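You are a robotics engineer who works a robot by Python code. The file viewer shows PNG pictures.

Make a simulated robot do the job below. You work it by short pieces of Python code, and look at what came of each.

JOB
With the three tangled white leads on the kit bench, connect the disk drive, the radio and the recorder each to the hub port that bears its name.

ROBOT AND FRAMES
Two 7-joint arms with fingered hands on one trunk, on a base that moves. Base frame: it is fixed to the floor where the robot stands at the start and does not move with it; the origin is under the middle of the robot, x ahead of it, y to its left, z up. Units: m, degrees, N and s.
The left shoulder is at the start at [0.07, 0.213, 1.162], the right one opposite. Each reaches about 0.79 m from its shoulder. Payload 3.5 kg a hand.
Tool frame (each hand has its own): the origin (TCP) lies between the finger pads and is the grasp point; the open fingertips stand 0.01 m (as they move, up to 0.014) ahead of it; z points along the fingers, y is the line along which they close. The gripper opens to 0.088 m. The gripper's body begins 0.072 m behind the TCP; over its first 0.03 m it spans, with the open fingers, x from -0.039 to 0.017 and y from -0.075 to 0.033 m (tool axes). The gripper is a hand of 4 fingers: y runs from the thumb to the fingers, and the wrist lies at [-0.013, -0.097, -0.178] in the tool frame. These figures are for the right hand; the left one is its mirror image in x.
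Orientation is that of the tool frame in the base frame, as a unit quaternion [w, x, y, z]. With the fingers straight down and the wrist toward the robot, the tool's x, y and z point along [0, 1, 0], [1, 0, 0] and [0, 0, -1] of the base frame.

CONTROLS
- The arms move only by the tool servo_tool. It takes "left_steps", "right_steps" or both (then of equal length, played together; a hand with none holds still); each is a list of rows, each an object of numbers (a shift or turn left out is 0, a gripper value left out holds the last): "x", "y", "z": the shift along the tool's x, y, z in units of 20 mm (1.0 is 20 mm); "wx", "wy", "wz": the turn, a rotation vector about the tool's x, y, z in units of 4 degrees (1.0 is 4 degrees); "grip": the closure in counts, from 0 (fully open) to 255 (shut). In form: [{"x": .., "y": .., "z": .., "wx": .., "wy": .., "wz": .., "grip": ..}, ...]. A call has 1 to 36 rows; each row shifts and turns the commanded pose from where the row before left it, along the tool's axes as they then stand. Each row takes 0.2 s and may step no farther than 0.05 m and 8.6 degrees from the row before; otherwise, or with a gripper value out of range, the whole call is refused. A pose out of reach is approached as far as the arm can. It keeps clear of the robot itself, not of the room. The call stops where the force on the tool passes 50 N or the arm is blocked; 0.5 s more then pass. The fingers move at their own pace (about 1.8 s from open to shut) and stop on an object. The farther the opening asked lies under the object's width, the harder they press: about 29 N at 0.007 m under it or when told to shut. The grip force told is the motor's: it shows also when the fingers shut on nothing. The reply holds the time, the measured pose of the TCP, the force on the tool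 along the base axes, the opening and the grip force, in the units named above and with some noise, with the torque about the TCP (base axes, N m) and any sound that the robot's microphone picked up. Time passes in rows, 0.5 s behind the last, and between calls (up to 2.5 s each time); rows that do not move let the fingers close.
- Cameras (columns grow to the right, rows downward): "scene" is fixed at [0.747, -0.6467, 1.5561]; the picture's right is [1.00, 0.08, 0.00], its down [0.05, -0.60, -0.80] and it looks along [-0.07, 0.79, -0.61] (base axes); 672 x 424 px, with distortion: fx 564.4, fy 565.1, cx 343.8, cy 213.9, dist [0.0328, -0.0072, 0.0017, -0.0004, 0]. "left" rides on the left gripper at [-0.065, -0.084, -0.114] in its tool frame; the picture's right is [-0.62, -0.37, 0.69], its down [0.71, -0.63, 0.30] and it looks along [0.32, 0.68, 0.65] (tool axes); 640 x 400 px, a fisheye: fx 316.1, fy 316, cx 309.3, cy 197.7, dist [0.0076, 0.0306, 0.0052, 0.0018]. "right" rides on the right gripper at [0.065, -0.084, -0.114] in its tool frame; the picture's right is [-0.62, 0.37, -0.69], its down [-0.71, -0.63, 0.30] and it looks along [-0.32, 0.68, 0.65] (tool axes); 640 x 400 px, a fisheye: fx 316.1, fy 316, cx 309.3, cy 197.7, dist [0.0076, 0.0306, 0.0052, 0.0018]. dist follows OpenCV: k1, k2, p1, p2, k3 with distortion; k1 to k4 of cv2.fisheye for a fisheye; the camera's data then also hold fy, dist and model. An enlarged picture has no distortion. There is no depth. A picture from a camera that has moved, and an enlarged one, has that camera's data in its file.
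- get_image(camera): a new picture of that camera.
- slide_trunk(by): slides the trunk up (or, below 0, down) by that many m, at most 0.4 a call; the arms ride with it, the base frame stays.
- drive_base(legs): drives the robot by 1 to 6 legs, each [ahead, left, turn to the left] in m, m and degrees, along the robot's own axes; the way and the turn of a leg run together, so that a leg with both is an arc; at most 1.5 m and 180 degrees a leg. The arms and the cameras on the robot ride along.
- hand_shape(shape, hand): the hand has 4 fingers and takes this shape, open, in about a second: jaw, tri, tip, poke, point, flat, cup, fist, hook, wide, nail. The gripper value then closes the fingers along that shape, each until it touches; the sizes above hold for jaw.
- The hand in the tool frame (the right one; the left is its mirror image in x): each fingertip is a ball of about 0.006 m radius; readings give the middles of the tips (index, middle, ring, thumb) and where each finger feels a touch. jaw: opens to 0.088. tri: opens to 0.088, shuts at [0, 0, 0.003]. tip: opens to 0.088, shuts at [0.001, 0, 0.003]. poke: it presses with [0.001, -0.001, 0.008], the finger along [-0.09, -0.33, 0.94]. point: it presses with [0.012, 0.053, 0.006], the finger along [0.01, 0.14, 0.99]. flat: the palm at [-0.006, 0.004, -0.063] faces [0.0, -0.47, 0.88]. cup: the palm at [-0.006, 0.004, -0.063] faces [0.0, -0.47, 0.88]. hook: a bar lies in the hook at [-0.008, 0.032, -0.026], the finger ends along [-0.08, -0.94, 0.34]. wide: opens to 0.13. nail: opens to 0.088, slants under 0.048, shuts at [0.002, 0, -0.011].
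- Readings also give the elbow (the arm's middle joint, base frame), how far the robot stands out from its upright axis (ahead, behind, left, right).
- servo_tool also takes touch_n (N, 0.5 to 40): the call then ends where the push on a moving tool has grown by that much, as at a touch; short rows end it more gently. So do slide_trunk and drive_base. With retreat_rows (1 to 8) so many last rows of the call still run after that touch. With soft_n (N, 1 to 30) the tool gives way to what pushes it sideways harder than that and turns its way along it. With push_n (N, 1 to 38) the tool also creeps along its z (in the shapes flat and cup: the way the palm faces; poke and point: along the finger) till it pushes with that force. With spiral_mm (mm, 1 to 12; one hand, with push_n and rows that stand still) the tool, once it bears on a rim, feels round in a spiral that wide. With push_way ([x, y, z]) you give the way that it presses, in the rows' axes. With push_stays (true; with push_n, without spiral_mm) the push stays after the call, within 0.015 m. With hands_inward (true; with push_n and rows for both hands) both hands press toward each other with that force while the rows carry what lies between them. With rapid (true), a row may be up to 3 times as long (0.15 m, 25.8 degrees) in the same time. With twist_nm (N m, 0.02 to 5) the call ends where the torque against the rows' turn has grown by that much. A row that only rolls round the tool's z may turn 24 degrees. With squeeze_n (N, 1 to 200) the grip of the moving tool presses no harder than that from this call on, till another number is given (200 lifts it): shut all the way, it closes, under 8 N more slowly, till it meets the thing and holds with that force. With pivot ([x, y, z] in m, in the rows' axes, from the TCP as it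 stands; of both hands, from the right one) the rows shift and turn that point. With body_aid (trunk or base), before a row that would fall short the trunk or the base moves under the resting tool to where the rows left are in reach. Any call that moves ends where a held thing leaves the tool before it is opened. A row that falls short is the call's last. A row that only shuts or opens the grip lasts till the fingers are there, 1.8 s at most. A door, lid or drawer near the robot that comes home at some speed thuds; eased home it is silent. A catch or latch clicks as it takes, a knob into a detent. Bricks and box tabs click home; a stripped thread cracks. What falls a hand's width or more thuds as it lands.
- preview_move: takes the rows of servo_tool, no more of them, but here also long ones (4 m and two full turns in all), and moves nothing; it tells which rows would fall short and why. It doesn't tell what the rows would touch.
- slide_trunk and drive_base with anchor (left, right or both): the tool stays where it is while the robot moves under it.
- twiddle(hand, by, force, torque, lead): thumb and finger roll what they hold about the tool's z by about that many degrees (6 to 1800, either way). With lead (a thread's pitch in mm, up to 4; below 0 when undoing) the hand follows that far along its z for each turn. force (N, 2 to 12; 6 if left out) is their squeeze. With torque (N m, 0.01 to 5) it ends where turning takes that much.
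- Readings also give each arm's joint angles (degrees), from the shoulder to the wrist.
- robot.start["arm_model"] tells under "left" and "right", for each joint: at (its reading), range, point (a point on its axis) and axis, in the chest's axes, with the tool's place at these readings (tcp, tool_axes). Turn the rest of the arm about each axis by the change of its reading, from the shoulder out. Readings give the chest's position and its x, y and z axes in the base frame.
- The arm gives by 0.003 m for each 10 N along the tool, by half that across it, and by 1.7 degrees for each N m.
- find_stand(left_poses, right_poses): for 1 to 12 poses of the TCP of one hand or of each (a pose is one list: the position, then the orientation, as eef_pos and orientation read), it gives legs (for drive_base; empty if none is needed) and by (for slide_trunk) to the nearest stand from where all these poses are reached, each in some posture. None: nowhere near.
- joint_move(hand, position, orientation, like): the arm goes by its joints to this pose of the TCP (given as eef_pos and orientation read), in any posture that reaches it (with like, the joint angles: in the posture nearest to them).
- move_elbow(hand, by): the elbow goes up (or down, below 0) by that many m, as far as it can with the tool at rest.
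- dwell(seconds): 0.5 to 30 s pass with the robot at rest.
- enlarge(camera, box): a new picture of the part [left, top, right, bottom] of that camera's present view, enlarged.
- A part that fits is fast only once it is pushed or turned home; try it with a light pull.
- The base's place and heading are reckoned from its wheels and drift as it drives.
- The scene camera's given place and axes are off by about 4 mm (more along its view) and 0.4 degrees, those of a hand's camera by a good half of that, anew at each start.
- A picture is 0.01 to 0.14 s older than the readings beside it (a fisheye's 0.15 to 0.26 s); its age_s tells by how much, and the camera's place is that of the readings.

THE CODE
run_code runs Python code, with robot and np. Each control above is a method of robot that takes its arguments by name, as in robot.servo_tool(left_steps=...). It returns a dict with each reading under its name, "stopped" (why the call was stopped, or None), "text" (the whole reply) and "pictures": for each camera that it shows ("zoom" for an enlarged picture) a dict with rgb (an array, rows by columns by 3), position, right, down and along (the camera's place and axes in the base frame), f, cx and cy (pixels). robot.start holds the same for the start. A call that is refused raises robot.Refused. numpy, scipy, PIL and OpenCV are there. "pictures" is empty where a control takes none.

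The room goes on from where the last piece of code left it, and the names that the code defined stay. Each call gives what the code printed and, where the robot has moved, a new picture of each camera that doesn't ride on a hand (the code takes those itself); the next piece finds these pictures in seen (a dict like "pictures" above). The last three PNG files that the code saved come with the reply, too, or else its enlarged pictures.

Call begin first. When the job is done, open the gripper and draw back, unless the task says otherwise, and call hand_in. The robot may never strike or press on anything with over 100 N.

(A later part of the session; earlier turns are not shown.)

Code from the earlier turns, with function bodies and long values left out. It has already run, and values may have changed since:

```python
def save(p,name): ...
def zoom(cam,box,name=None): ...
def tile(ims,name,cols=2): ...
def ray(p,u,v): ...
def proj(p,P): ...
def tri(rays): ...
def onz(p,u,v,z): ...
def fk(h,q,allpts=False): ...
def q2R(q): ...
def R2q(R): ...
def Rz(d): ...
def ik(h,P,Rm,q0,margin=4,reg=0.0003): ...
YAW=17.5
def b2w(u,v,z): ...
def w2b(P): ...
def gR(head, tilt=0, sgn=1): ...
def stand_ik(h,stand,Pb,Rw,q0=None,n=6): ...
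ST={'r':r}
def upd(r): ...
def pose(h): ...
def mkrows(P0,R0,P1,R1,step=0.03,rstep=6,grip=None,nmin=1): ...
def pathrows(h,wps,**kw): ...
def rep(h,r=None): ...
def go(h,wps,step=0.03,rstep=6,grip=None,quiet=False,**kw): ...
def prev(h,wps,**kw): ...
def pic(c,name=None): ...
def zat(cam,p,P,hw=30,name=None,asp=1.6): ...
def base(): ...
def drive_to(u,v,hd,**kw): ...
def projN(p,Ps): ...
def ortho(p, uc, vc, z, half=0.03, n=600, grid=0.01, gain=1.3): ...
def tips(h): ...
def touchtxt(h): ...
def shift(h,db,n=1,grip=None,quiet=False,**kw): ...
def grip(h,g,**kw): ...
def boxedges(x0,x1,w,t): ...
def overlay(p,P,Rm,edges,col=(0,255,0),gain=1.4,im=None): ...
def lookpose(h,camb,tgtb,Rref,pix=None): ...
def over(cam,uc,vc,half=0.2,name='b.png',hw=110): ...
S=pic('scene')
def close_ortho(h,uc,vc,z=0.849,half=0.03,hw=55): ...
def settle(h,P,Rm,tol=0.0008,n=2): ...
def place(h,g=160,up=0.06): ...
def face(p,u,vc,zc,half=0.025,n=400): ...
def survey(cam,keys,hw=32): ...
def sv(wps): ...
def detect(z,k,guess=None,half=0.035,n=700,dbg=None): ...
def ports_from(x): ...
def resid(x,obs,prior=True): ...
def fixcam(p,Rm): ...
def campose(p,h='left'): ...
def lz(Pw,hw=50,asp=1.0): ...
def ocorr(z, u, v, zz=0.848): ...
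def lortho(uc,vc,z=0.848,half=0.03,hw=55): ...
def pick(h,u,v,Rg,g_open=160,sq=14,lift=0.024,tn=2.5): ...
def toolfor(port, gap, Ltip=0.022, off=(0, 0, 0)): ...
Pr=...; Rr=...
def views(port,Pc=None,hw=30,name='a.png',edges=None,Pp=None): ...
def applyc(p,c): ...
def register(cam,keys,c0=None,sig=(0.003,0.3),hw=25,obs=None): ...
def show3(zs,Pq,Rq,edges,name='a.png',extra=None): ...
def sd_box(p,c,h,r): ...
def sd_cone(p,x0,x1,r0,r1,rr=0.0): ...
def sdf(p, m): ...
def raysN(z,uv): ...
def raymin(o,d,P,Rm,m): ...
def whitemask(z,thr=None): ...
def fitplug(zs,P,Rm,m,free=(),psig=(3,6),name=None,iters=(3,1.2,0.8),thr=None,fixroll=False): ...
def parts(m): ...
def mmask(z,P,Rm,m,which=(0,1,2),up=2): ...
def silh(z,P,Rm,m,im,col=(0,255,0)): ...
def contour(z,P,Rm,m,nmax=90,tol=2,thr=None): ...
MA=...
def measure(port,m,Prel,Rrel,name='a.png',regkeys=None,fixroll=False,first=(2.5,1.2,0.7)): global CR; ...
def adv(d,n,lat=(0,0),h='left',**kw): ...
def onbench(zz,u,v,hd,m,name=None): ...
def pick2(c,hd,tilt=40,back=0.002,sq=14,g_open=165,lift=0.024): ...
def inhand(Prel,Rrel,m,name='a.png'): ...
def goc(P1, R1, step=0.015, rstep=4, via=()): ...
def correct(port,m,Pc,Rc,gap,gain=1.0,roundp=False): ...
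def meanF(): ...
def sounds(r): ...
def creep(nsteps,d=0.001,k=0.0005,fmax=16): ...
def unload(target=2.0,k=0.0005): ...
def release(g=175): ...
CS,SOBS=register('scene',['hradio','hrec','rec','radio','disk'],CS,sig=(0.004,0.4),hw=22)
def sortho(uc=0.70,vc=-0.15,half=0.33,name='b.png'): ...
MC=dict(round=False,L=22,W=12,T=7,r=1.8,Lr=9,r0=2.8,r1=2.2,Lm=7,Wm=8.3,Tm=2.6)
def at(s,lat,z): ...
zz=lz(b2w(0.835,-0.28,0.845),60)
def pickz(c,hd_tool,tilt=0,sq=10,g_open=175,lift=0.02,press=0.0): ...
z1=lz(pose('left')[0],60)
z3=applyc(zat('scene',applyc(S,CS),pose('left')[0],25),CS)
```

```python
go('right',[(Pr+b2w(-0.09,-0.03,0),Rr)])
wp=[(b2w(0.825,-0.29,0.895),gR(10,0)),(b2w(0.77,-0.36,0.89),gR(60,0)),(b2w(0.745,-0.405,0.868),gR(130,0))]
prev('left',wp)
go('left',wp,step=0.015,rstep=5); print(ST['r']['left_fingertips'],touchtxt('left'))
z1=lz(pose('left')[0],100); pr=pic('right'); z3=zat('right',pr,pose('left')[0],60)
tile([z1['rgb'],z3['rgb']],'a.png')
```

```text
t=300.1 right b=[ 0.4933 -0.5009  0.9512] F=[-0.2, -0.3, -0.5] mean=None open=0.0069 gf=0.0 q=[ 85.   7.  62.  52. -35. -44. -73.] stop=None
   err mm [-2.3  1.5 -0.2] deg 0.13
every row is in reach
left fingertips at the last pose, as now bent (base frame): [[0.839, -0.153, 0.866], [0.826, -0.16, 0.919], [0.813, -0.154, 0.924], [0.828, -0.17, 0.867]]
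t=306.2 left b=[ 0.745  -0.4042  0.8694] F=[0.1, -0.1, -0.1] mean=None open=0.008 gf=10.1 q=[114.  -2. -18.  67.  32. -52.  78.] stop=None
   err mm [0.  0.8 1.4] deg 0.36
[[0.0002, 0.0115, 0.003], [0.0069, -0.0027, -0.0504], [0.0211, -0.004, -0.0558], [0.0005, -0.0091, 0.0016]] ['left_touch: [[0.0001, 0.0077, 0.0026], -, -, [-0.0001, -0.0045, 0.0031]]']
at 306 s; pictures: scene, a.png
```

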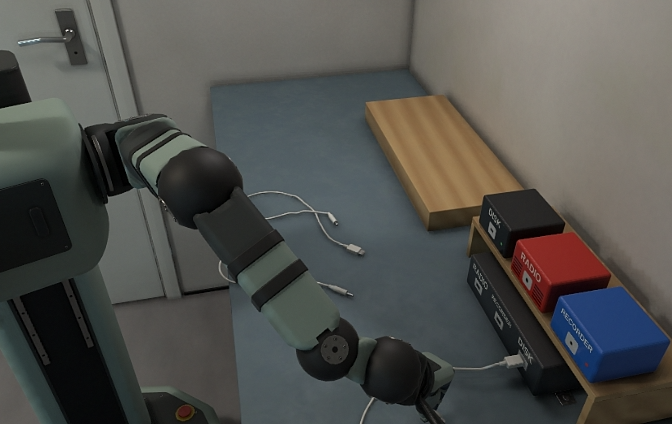

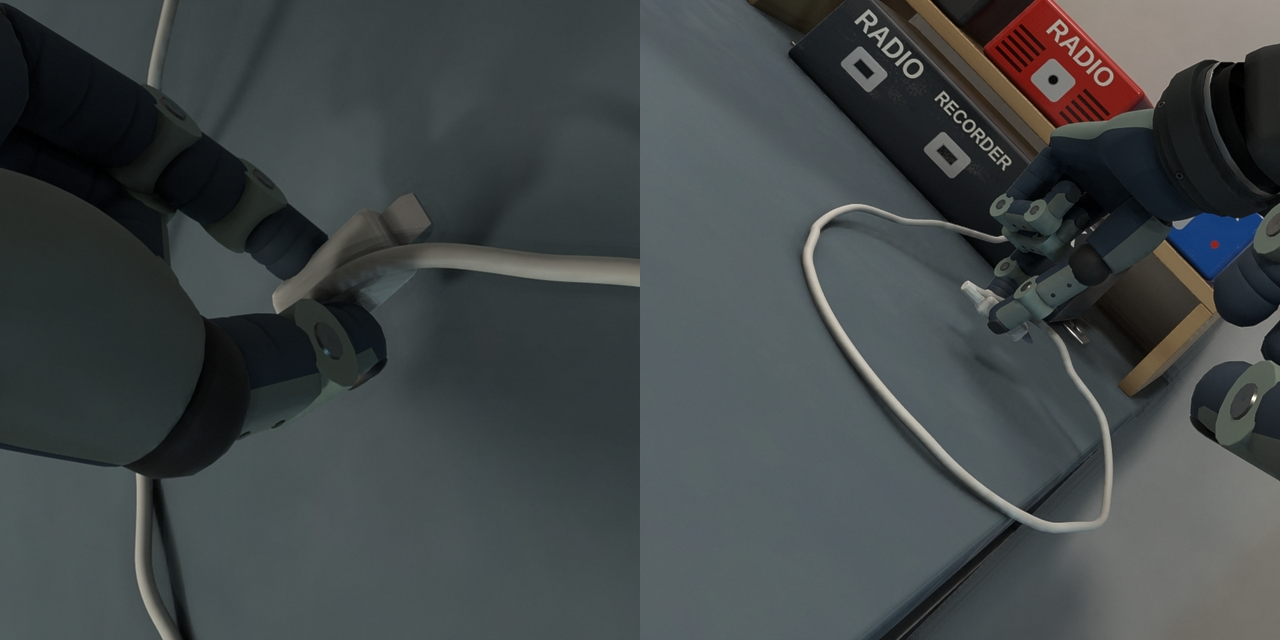

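```python
go('left',[(b2w(0.75,-0.375,0.862),None)],step=0.008)
shift('left',(0,0,-0.016),n=10,touch_n=2)
upd(robot.servo_tool(left_steps=[{'grip':x} for x in (240,230,220,205,190,170)]+[{}])); rep('left'); print(sounds(ST['r']))
shift('left',(0,0,0.05),n=12); print(sounds(ST['r']))
go('left',[(b2w(0.77,-0.36,0.96),gR(30,0))])
zz=lz(b2w(0.74,-0.36,0.845),130)
tile([ortho(zz,0.74,-0.35,0.843,half=0.16,n=700,grid=0.02),pic('left')['rgb']],'a.png')
```

```text
t=307.5 left b=[ 0.7513 -0.376   0.8612] F=[0.6, 0.5, 0.0] mean=None open=0.008 gf=9.2 q=[117.   0. -17.  75.  31. -46.  79.] stop=None
   err mm [ 1.3 -1.  -0.8] deg 0.32
t=309.8 left b=[ 0.7529 -0.3757  0.8495] F=[0.0, 0.1, 0.6] mean=None open=0.008 gf=9.9 q=[115.   0. -17.  75.  31. -45.  79.] stop=stopped in row 9 (left hand): the force on the tool changed by as much as was asked; the commanded pose now lies on the row's line, as far along as the tool got
t=312.2 left b=[ 0.7522 -0.3749  0.8504] F=[-0.3, 0.4, -0.1] mean=[0.09, 0.04, 0.22] open=0.0284 gf=0.1 q=[116.   0. -17.  75.  31. -45.  79.] stop=None
[]
t=315.0 left b=[ 0.7507 -0.3753  0.9003] F=[0.3, -0.7, 0.1] mean=None open=0.0285 gf=0.0 q=[122.  -1. -18.  77.  32. -49.  76.] stop=None
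[]
t=318.8 left b=[ 0.7693 -0.3609  0.9593] F=[-0.6, -0.5, 0.0] mean=None open=0.0285 gf=0.1 q=[147.  17. -36.  99. -23.  -9. -16.] stop=None
   err mm [-0.7 -0.9 -0.7] deg 0.16
at 319 s; pictures: scene, a.png
```

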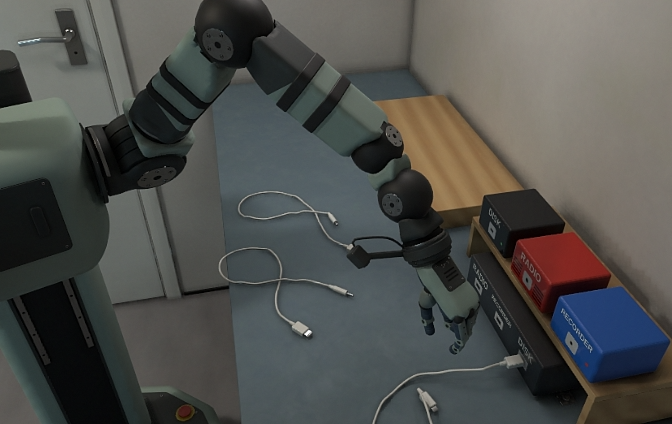

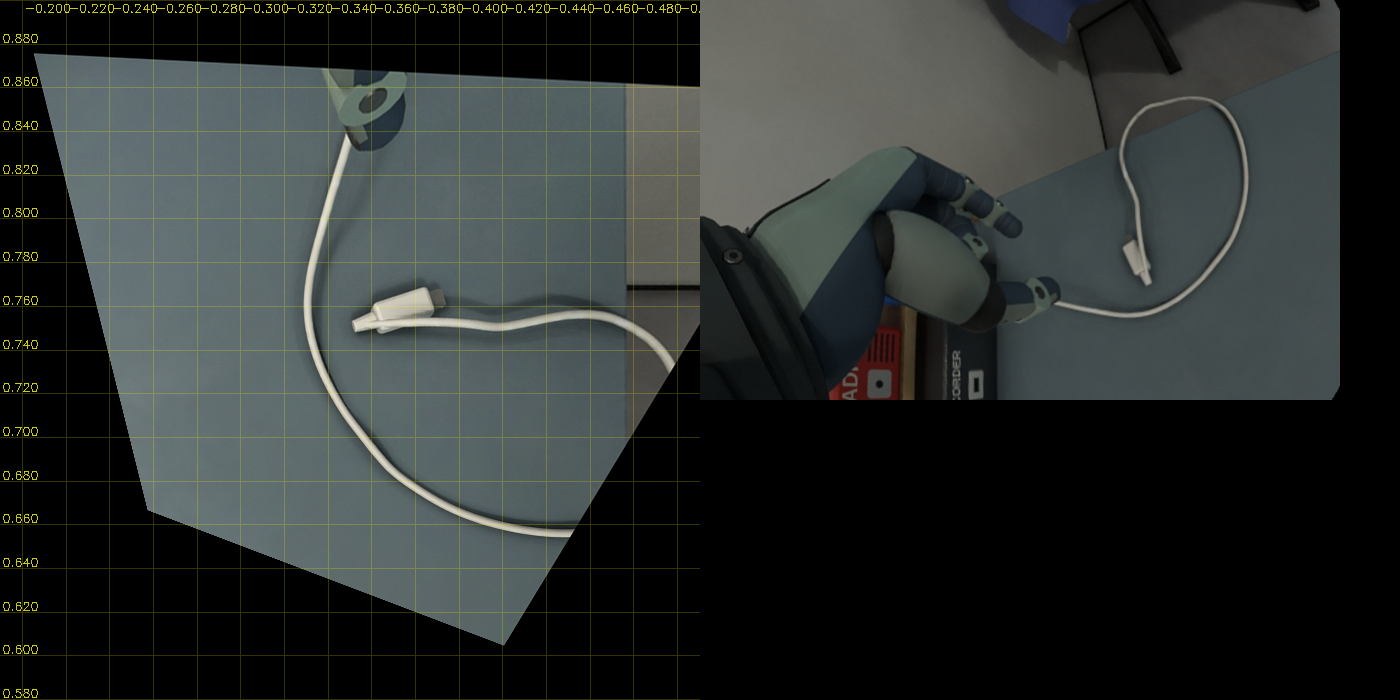

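```python
go('left',[(b2w(0.782,-0.412,0.875),gR(0,0))],grip=245)
shift('left',(0,0,-0.018),n=4)
shift('left',(0,0,-0.009),n=9,touch_n=2.5)
shift('left',(0,0,0.0007))
shift('left',(-0.045,0.008,0),n=10,touch_n=4)
shift('left',(-0.035,0.035,0),n=10,touch_n=4)
zz=lz(b2w(0.73,-0.37,0.845),130); a1=pic('left')
tile([ortho(zz,0.73,-0.37,0.843,half=0.10,n=700,grid=0.02),a1['rgb']],'a.png')
```

```text
t=320.4 left b=[ 0.7829 -0.4123  0.8751] F=[0.3, 1.0, -1.2] mean=None open=0.0044 gf=0.0 q=[124.  31. -26.  71. -40. -20. -35.] stop=None
   err mm [ 0.9 -0.3  0.1] deg 0.27
t=321.6 left b=[ 0.7837 -0.4122  0.8567] F=[0.0, 0.5, -0.6] mean=None open=0.0036 gf=0.1 q=[122.  32. -25.  70. -40. -18. -36.] stop=None
t=324.1 left b=[ 0.7839 -0.4134  0.8502] F=[0.5, -1.0, 0.7] mean=None open=0.0037 gf=0.0 q=[120.  32. -24.  70. -40. -18. -36.] stop=stopped in row 9 (left hand): the force on the tool changed by as much as was asked; the commanded pose now lies on the row's line, as far along as the tool got
t=324.5 left b=[ 0.7835 -0.4121  0.8502] F=[-0.2, 0.1, 1.8] mean=None open=0.0037 gf=0.1 q=[120.  32. -24.  70. -40. -18. -36.] stop=None
t=327.0 left b=[ 0.7387 -0.4048  0.8511] F=[0.3, -0.5, 1.2] mean=None open=0.0037 gf=0.0 q=[126.  26. -28.  85. -38. -10. -39.] stop=None
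t=329.3 left b=[ 0.7024 -0.3704  0.8504] F=[-1.3, -0.1, -0.7] mean=None open=0.0037 gf=0.0 q=[132.  24. -32. 100. -40.  -3. -45.] stop=None
at 330 s; pictures: scene, a.png
```

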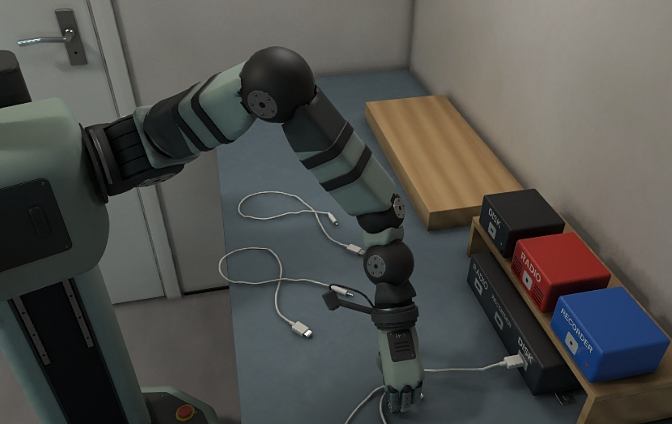

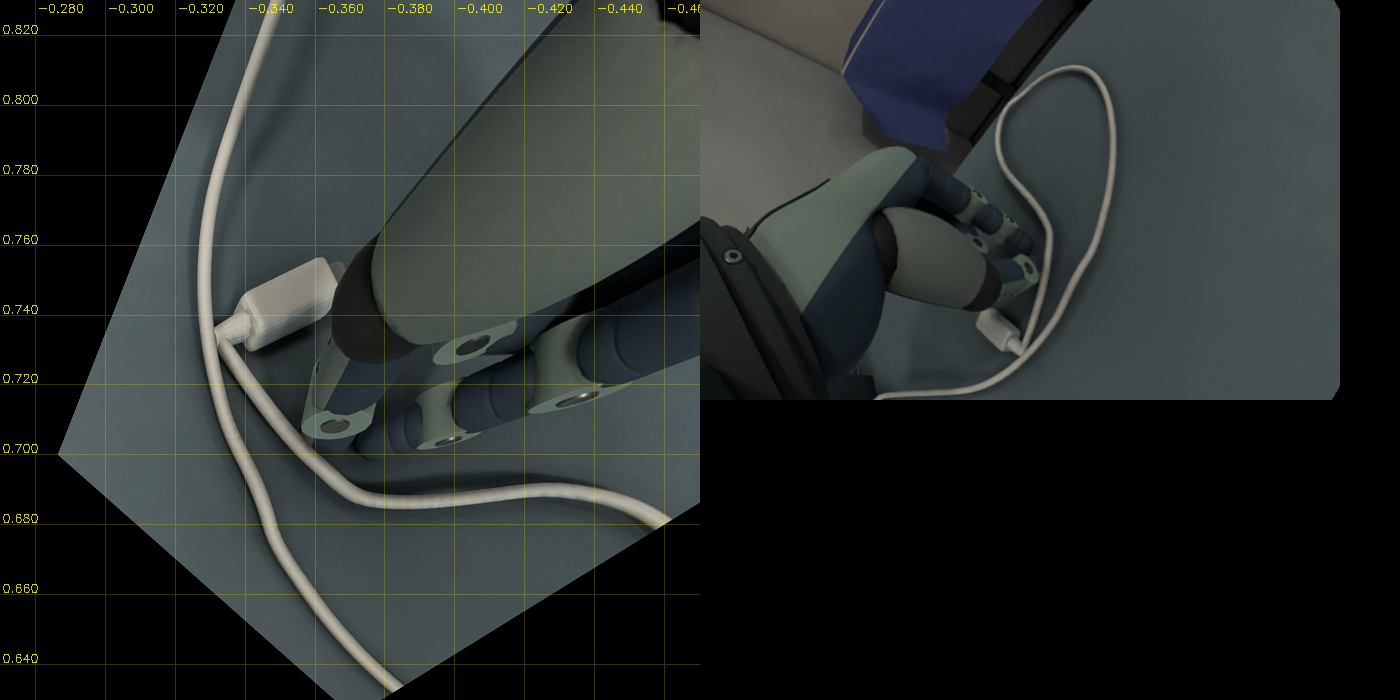

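```python
shift('left',(0.03,0.003,0),n=6,touch_n=4)
shift('left',(0.026,0.008,0),n=10,touch_n=4)
shift('left',(-0.005,-0.005,0.05),n=5)
go('left',[(b2w(0.77,-0.37,0.96),gR(30,0))])
zz=lz(b2w(0.72,-0.36,0.845),130)
tile([ortho(zz,0.72,-0.35,0.843,half=0.14,n=700,grid=0.02),pic('left')['rgb']],'a.png')
```

```text
t=331.2 left b=[ 0.732  -0.3653  0.8508] F=[-1.0, 0.2, 0.9] mean=None open=0.0034 gf=0.0 q=[130.  27. -32.  93. -41.  -7. -44.] stop=None
t=333.6 left b=[ 0.7581 -0.3588  0.8509] F=[0.3, -0.3, 0.2] mean=None open=0.0037 gf=0.0 q=[129.  31. -33.  87. -42. -11. -44.] stop=None
t=335.2 left b=[ 0.7537 -0.3633  0.9019] F=[-1.3, -0.6, 0.1] mean=None open=0.0037 gf=0.1 q=[137.  27. -36.  90. -42. -15. -42.] stop=None
t=336.8 left b=[ 0.7707 -0.3689  0.959 ] F=[-0.3, -0.3, -0.3] mean=None open=0.0037 gf=0.0 q=[146.  16. -36.  98. -23.  -9. -14.] stop=None
   err mm [ 0.7  1.1 -1. ] deg 0.38
at 337 s; pictures: scene, a.png
```

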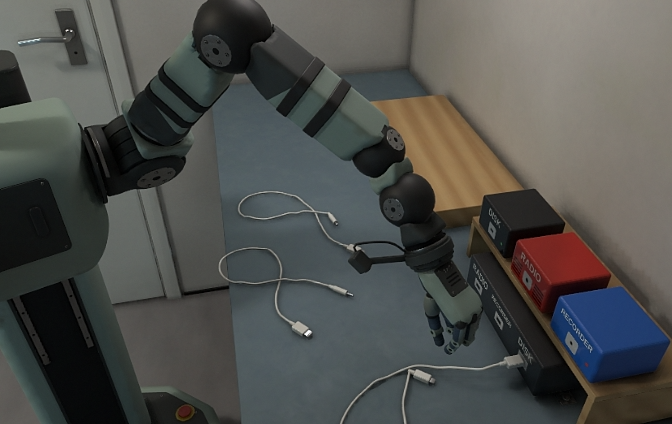

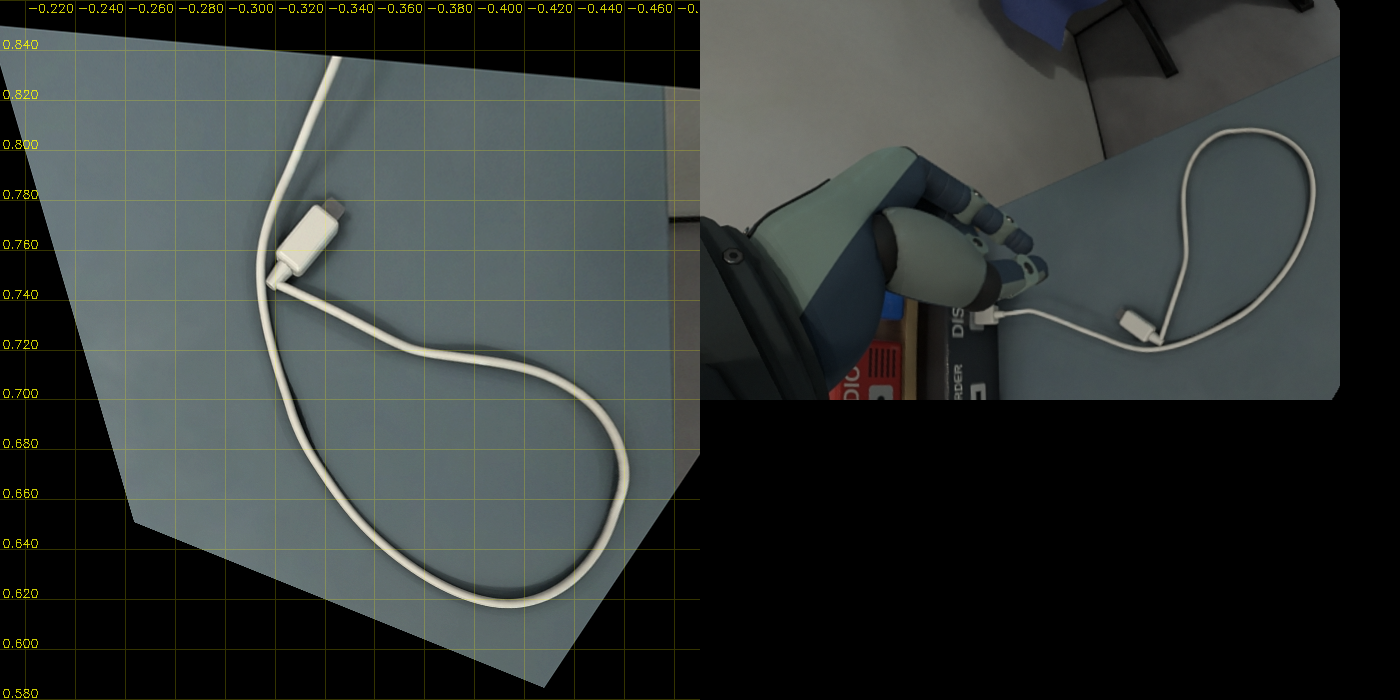

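```python
Rg=gR(-55,40)
wp=[(b2w(0.66,-0.26,0.94),gR(-20,25)),(b2w(0.605,-0.225,0.895),Rg)]
prev('left',wp+[(b2w(0.595,-0.195,0.849),Rg),(b2w(0.62,-0.22,0.885),Rg),(b2w(0.75,-0.26,0.885),gR(-10,40)),(b2w(0.89,-0.271,0.875),gR(0,40))])
```

```text
every row is in reach
left fingertips at the last pose, as now bent (base frame): [[0.934, 0.001, 0.871], [0.91, 0.005, 0.91], [0.916, 0.009, 0.924], [0.929, 0.016, 0.873]]
at 337 s; pictures: scene
```

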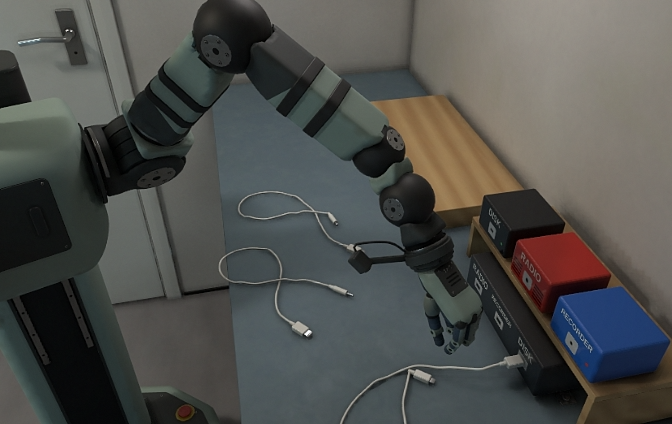

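```python
go('left',wp,grip=165); upd(robot.dwell(seconds=0.5)); print(ST['r']['left_elbow'])
o1,zz=lortho(0.595,-0.195); p=pic('left'); tile([o1,p['rgb']],'a.png')
c,hd=onbench(zz,0.595,-0.195,-55,MA,'b.png')
```

```text
t=340.5 left b=[ 0.6043 -0.2254  0.897 ] F=[-0.8, -0.6, 0.6] mean=None open=0.0294 gf=0.1 q=[ 152.   34.  -64.  141.  -63.  -10. -154.] stop=None
   err mm [-0.7 -0.4  2. ] deg 0.23
[0.5944, 0.1119, 1.3076]
plug [ 0.5925 -0.1951  0.8448] yaw,pitch(down+),roll [-55.6   0.1  -0. ] {}
on bench [ 0.5925 -0.1955  0.8445] -55.6
at 341 s; pictures: scene, a.png, b.png
```

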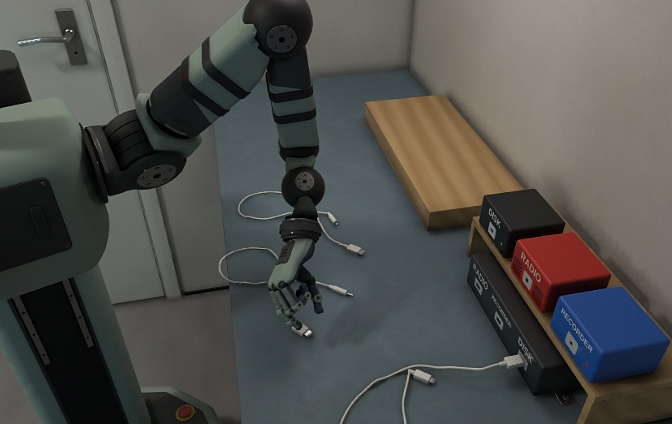

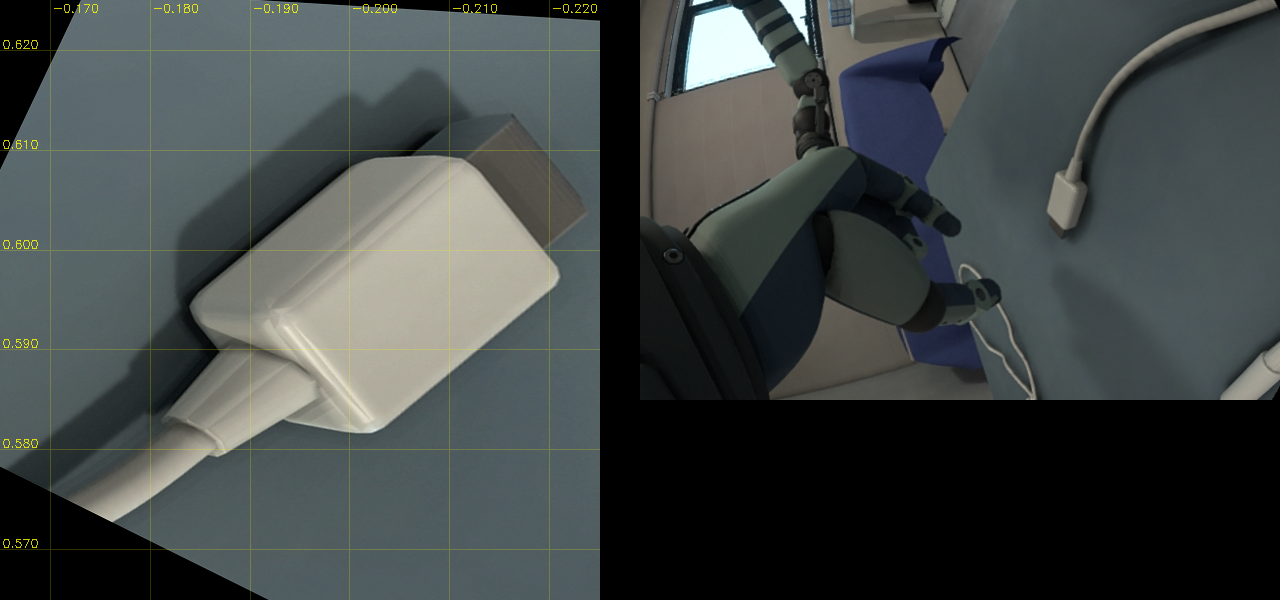

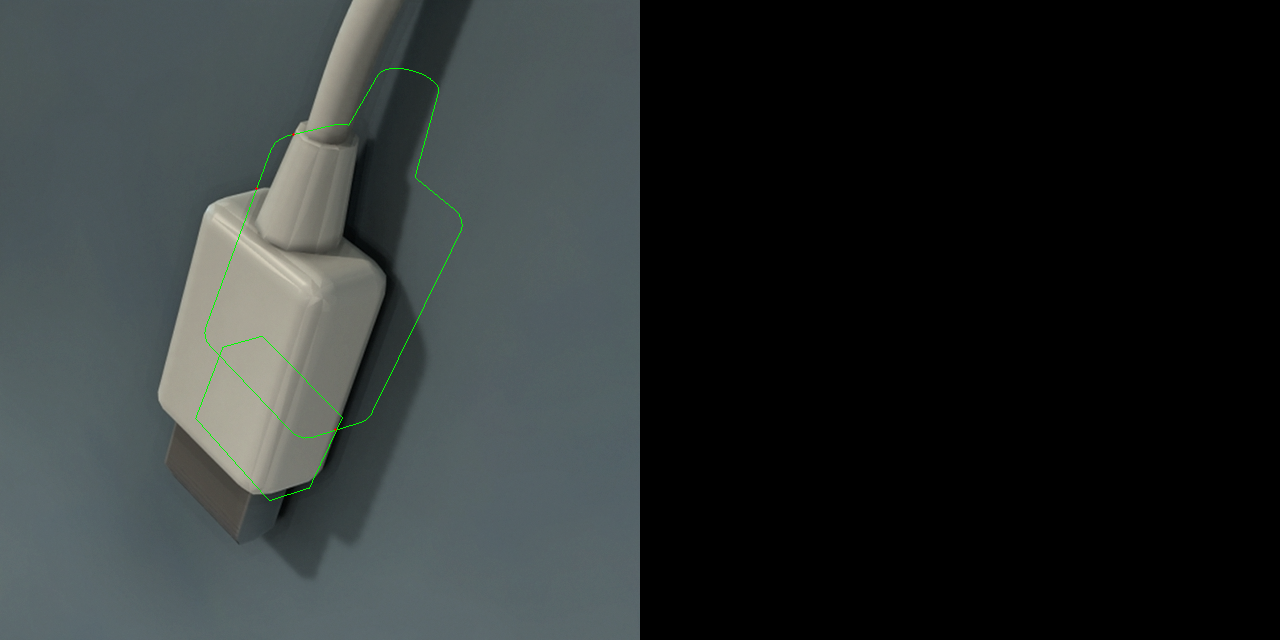

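```python
c,hd=onbench(zz,0.5955,-0.205,-51,MA,'b.png')
assert abs(c[0]-0.5955)<0.002 and abs(c[1]+0.205)<0.002
def pick2(c,hd,tilt=40,back=0.002,sq=14,g_open=165,lift=0.024,press=0):
    d=Rz(hd)[:,0]; Pk,Rk=pickz(np.array(c)-d*back,hd,tilt=tilt,sq=sq,g_open=g_open,lift=lift,press=press)
    return Rk.T@(b2w(*c)-Pk),Rk.T@Rz(YAW+hd)
Prel,Rrel=pick2(c,hd,sq=14,back=0.003)
Prel,Rrel=inhand(Prel,Rrel,MA)
```

```text
plug [ 0.5957 -0.2008  0.8485] yaw,pitch(down+),roll [-50.2  -0.3   0.1] {}
on bench [ 0.5954 -0.206   0.8445] -50.2
corr [ 0.0006 -0.    ]
t=345.4 left b=[ 0.5919 -0.2033  0.8491] F=[-0.4, 0.9, 0.5] mean=None open=0.0297 gf=0.0 q=[ 144.   45.  -63.  143.  -66.   -2. -166.] stop=stopped in row 4 (left hand): the force on the tool changed by as much as was asked; the commanded pose now lies on the row's line, as far along as the tool got
[[ 0.5768 -0.2186  0.846 ]
 [ 0.6099 -0.19    0.8478]]
cam-based [ 0.5923 -0.2036  0.8483]
t=346.5 left b=[ 0.5926 -0.2038  0.8499] F=[-0.3, -0.6, 2.3] mean=[-0.41, -0.34, 1.59] open=0.0096 gf=14.1 q=[ 144.   45.  -63.  143.  -66.   -2. -166.] stop=None
[[0.0003, 0.0109, 0.0048], [0.0071, -0.0029, -0.04], [0.0208, -0.0063, -0.0457], [-0.0003, -0.0151, 0.0028]] ['left_touch: [[-0.001, 0.0105, 0.0069], -, -, [0.0003, -0.0101, 0.0036]]']
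t=347.4 left b=[ 0.5919 -0.2027  0.8488] F=[0.2, 0.1, 2.1] mean=[-0.05, -0.42, 2.78] open=0.0096 gf=14.0 q=[ 144.   45.  -63.  143.  -66.   -2. -166.] stop=None
[[0.0005, 0.0099, 0.0039], [0.0075, -0.0032, -0.047], [0.0207, -0.0062, -0.0511], [0.0002, -0.0133, 0.0018]] ['left_touch: [[-0.0011, 0.0075, 0.004], -, -, [-0.0002, -0.0097, 0.0015]]']
t=348.5 left b=[ 0.5958 -0.2033  0.8679] F=[-0.1, 0.7, -0.3] mean=None open=0.0097 gf=6.9 q=[ 140.   39.  -66.  144.  -74.   -4. -164.] stop=None
[[-0.0012, 0.0112, 0.004], [0.007, -0.0025, -0.0493], [0.0209, -0.0046, -0.0553], [0.0004, -0.014, 0.0027]] ['left_touch: [[-0.0008, 0.0072, 0.0046], -, -, [-0.0003, -0.0101, 0.0022]]']
plug [ 0.5951 -0.2039  0.8625] yaw,pitch(down+),roll [-49.3  -2.   -2.6] {}
prior [ 0.5 -0.8  5.3] fit [-1.3 -0.1  4.9] turn [-2.6 -1.9  0.8]
at 349 s; pictures: scene, b.png, a.png
```

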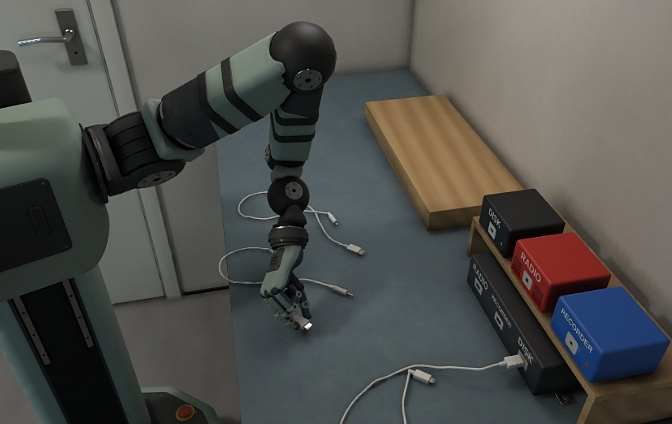

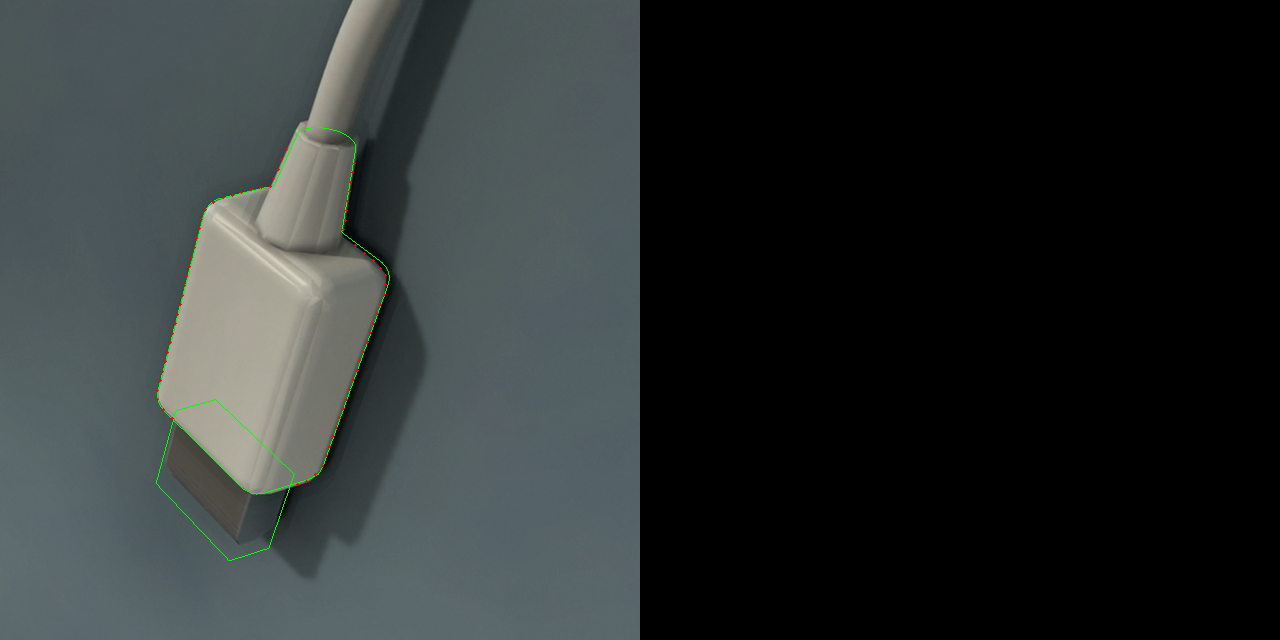

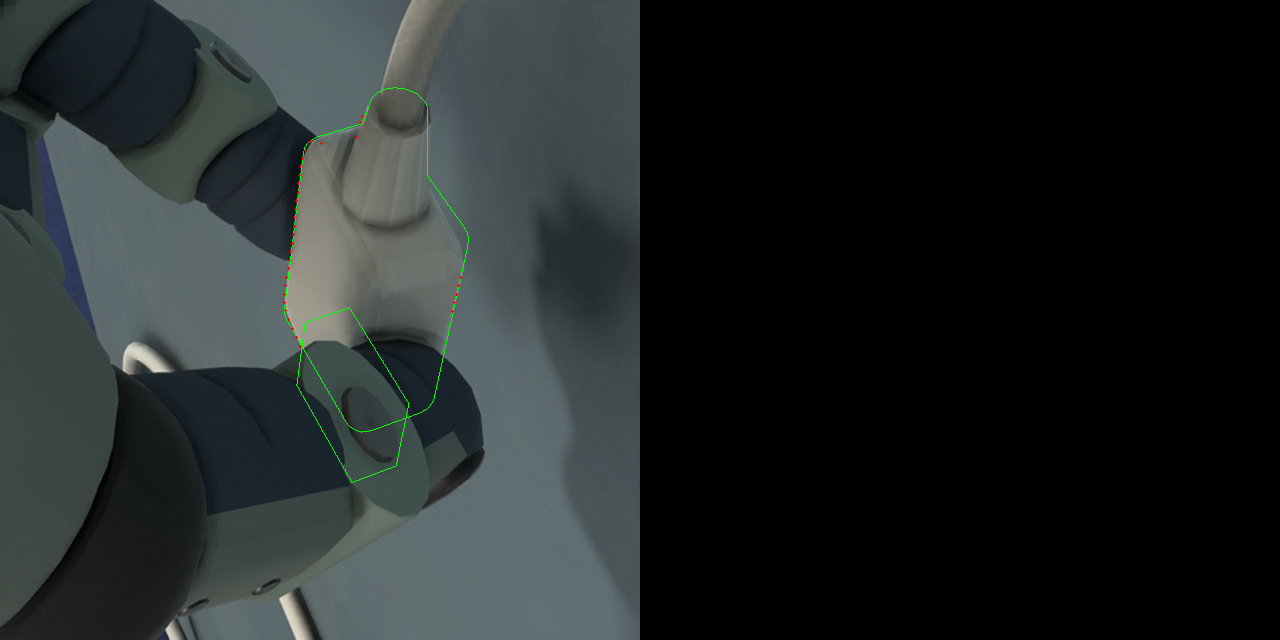

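```python
go('left',[(b2w(0.63,-0.225,0.878),gR(-35,40)),(b2w(0.72,-0.245,0.88),gR(-12,40)),(b2w(0.82,-0.265,0.878),gR(0,40))],step=0.012,rstep=3)
grip('left',255,squeeze_n=30)
go('right',[(Pr,Rr)])
upd(robot.dwell(seconds=0.5))
Prel,Rrel=inhand(Prel,Rrel,MA,name=None)
Pt,Rt=toolfor('hrec',0.012,Ltip=0.0225)
goc(Pt,Rt)
FREE=['hradio','disk','rec','radio']
CR,_=register('right',FREE,np.zeros(6))
Pc,Rc,P,Rm,e,zs=measure('hrec',MA,Prel,Rrel)
sortho()
```

```text
t=354.0 left b=[ 0.8188 -0.2658  0.8763] F=[-0.2, -0.4, 0.7] mean=None open=0.0083 gf=6.4 q=[131.  21. -51. 113. -46.  32. -76.] stop=None
   err mm [-1.2 -0.8 -1.7] deg 0.26
t=354.9 left b=[ 0.8185 -0.2655  0.8765] F=[0.3, 0.4, -1.3] mean=[-0.09, -0.13, -0.1] open=0.0087 gf=12.8 q=[131.  21. -51. 113. -46.  32. -76.] stop=None
[[-0.0005, 0.0101, 0.0046], [0.007, -0.0025, -0.0493], [0.0209, -0.0046, -0.0553], [0.001, -0.0129, 0.0025]] ['left_touch: [[0.0, 0.0074, 0.0042], -, -, [-0.0005, -0.0089, 0.0029]]']
t=356.9 right b=[ 0.5883 -0.4734  0.9498] F=[0.3, 0.6, -0.6] mean=None open=0.0069 gf=0.0 q=[ 77. -17.  76.  17. -20. -57. -81.] stop=None
   err mm [ 2.7 -1.  -1.6] deg 0.1
plug [ 0.8208 -0.2652  0.8722] yaw,pitch(down+),roll [ 1.3 -2.9 -3.1] {}
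prior [-1.3 -0.1  4.9] fit [-1.4 -0.   4.7] turn [-0.4 -1.2  0.2]
t=359.6 left b=[ 0.8699 -0.2725  0.8766] F=[0.0, -0.2, -0.3] mean=[-0.2, 0.01, 0.29] open=0.0086 gf=13.3 q=[128.  24. -51.  98. -42.  19. -67.] stop=None
hradio [-0.   0.3 -0.6]
disk not found
rec [-0.   0.2 -0.4]
radio not found
right [ 0.1989 -0.0116  0.2142] [ 0.0341 -0.007  -0.0152] rms 0.004177117647490995
hradio [-0.  0. -0.]
disk not found
radio not found
rec [-0. -0. -0.]
right [0.2195 0.015  0.2105] [ 0.0371 -0.0057 -0.0146] rms 0.0011357657612754116
left only: plug [ 0.8715 -0.2711  0.8711] yaw,pitch(down+),roll [ 1.  -0.   1.3] {}
all: plug [ 0.8705 -0.2701  0.8721] yaw,pitch(down+),roll [-0.1  0.3  5.5] {}
right+scene: plug [ 0.869  -0.27    0.8725] yaw,pitch(down+),roll [ 0.8 -1.   2. ] {}
joint: plug [ 0.8697 -0.2705  0.8724] yaw,pitch(down+),roll [-0.  -0.   3.8] {}
tip - port (mm: along, left, up) [-14.7   0.7   0.3]  in tool [-2.1 -0.8  2.3] left-only in tool [-1.4 -0.2  4.5]
at 360 s; pictures: scene, a.png, b.png
```

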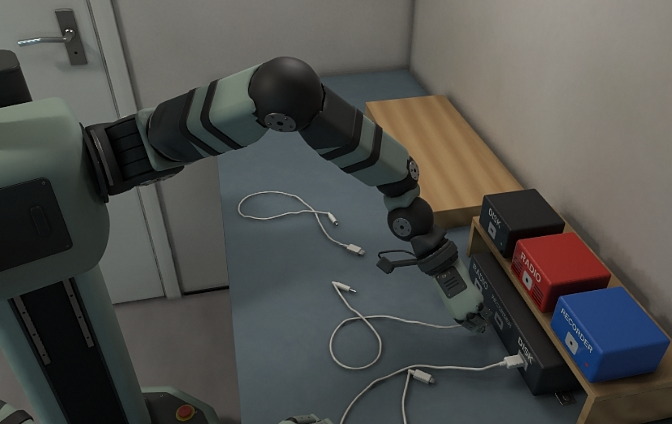

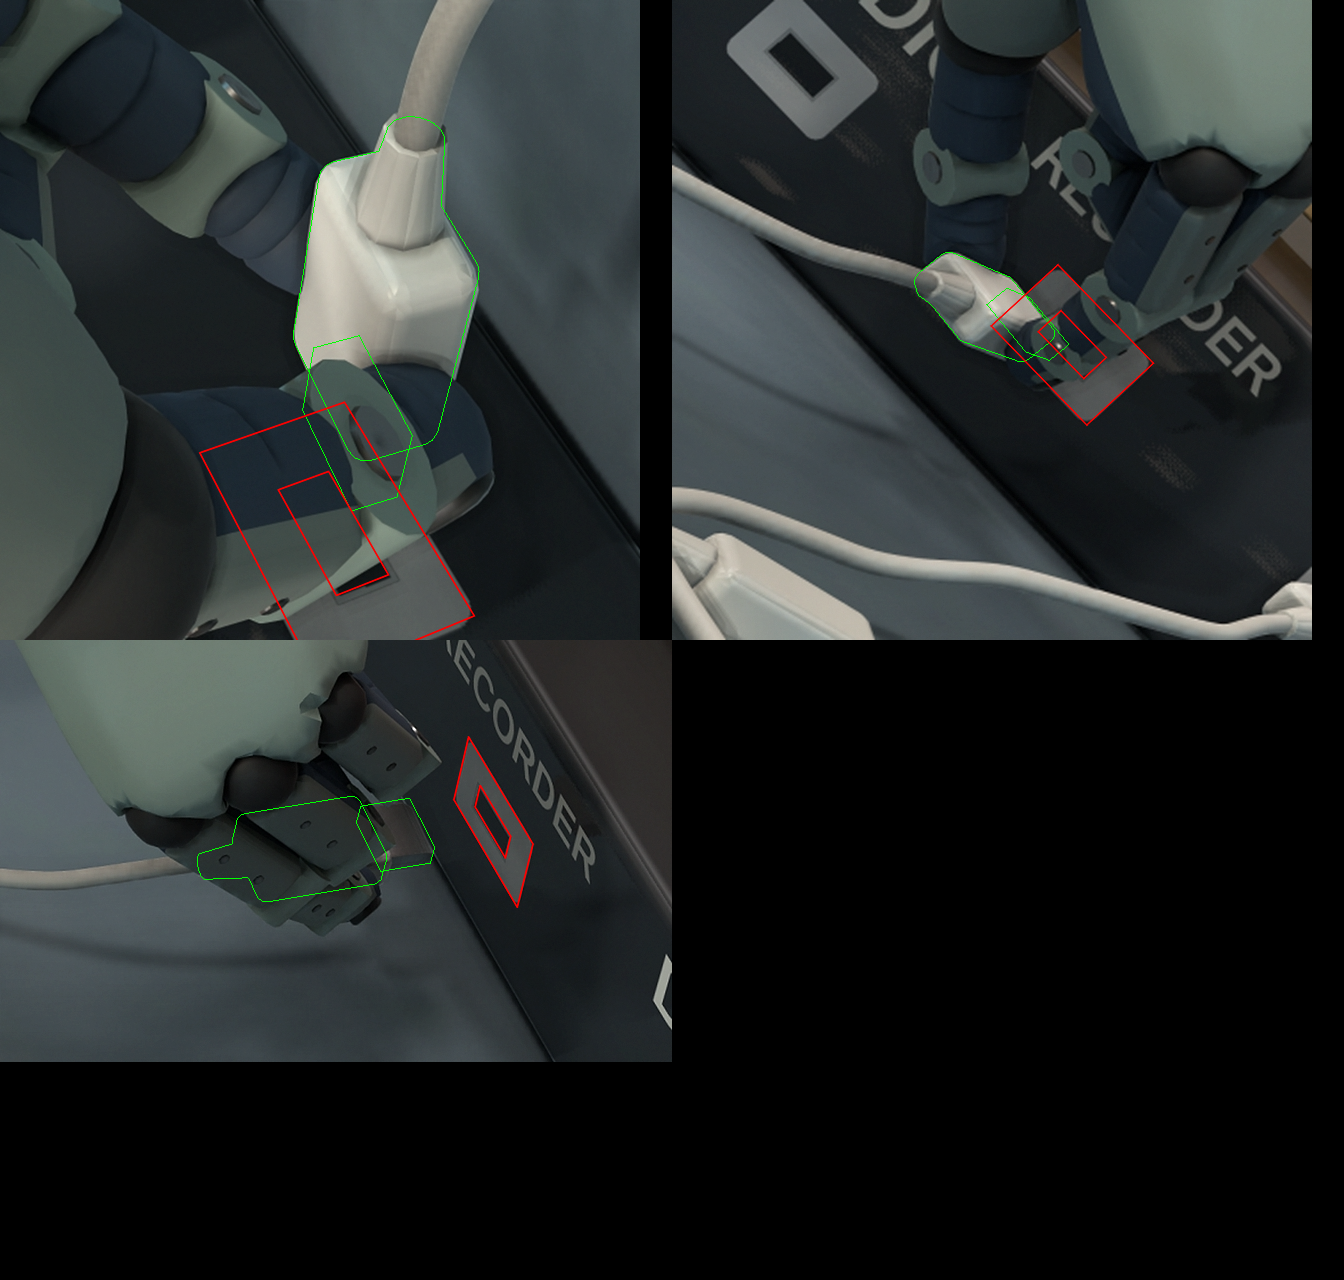

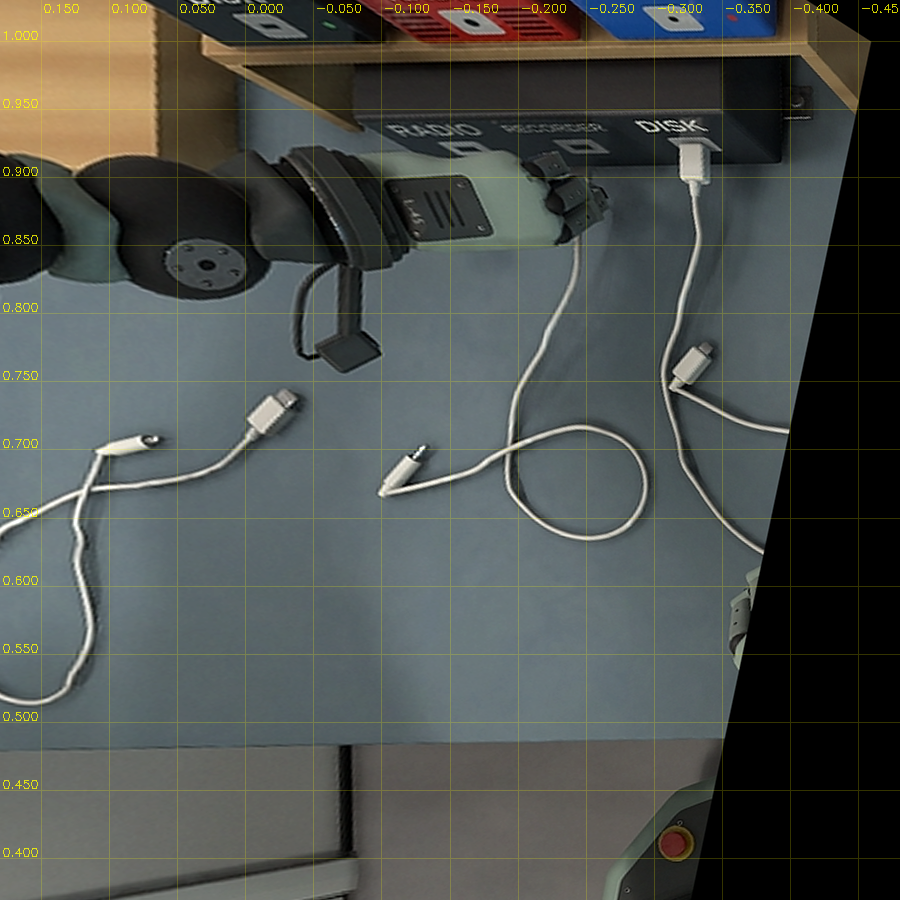

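```python
FREE=['hradio','rec']
Prel,Rrel=Rm.T@(Pc-P),Rm.T@Rc
correct('hrec',MA,Pc,Rc,0.006,gain=0.7)
Pc,Rc,P,Rm,e,zs=measure('hrec',MA,Prel,Rrel)
```

```text
t=361.3 left b=[ 0.8797 -0.2731  0.876 ] F=[-0.4, 0.0, 0.0] mean=[-0.13, 0.13, -0.28] open=0.0088 gf=12.9 q=[128.  27. -51.  96. -44.  20. -67.] stop=None
hradio [-0.   0.1 -0.2]
rec [-0.   0.  -0.2]
right [ 0.2229 -0.0003  0.2621] [ 0.0353 -0.0182 -0.0172] rms 0.0014066585723876205
left only: plug [ 0.8784 -0.2726  0.8722] yaw,pitch(down+),roll [2.1 1.1 2.6] {}
all: plug [ 0.8781 -0.2723  0.8724] yaw,pitch(down+),roll [2.1 0.5 3.4] {}
right+scene: plug [ 0.8775 -0.2727  0.8725] yaw,pitch(down+),roll [1.6 0.3 2.7] {}
joint: plug [ 0.8774 -0.2727  0.8726] yaw,pitch(down+),roll [2.1 0.6 2.9] {}
tip - port (mm: along, left, up) [-7.  -0.7  0.3]  in tool [-3.3 -1.5  0.9] left-only in tool [-2.7 -1.6  1.9]
at 361 s; pictures: scene, a.png
```

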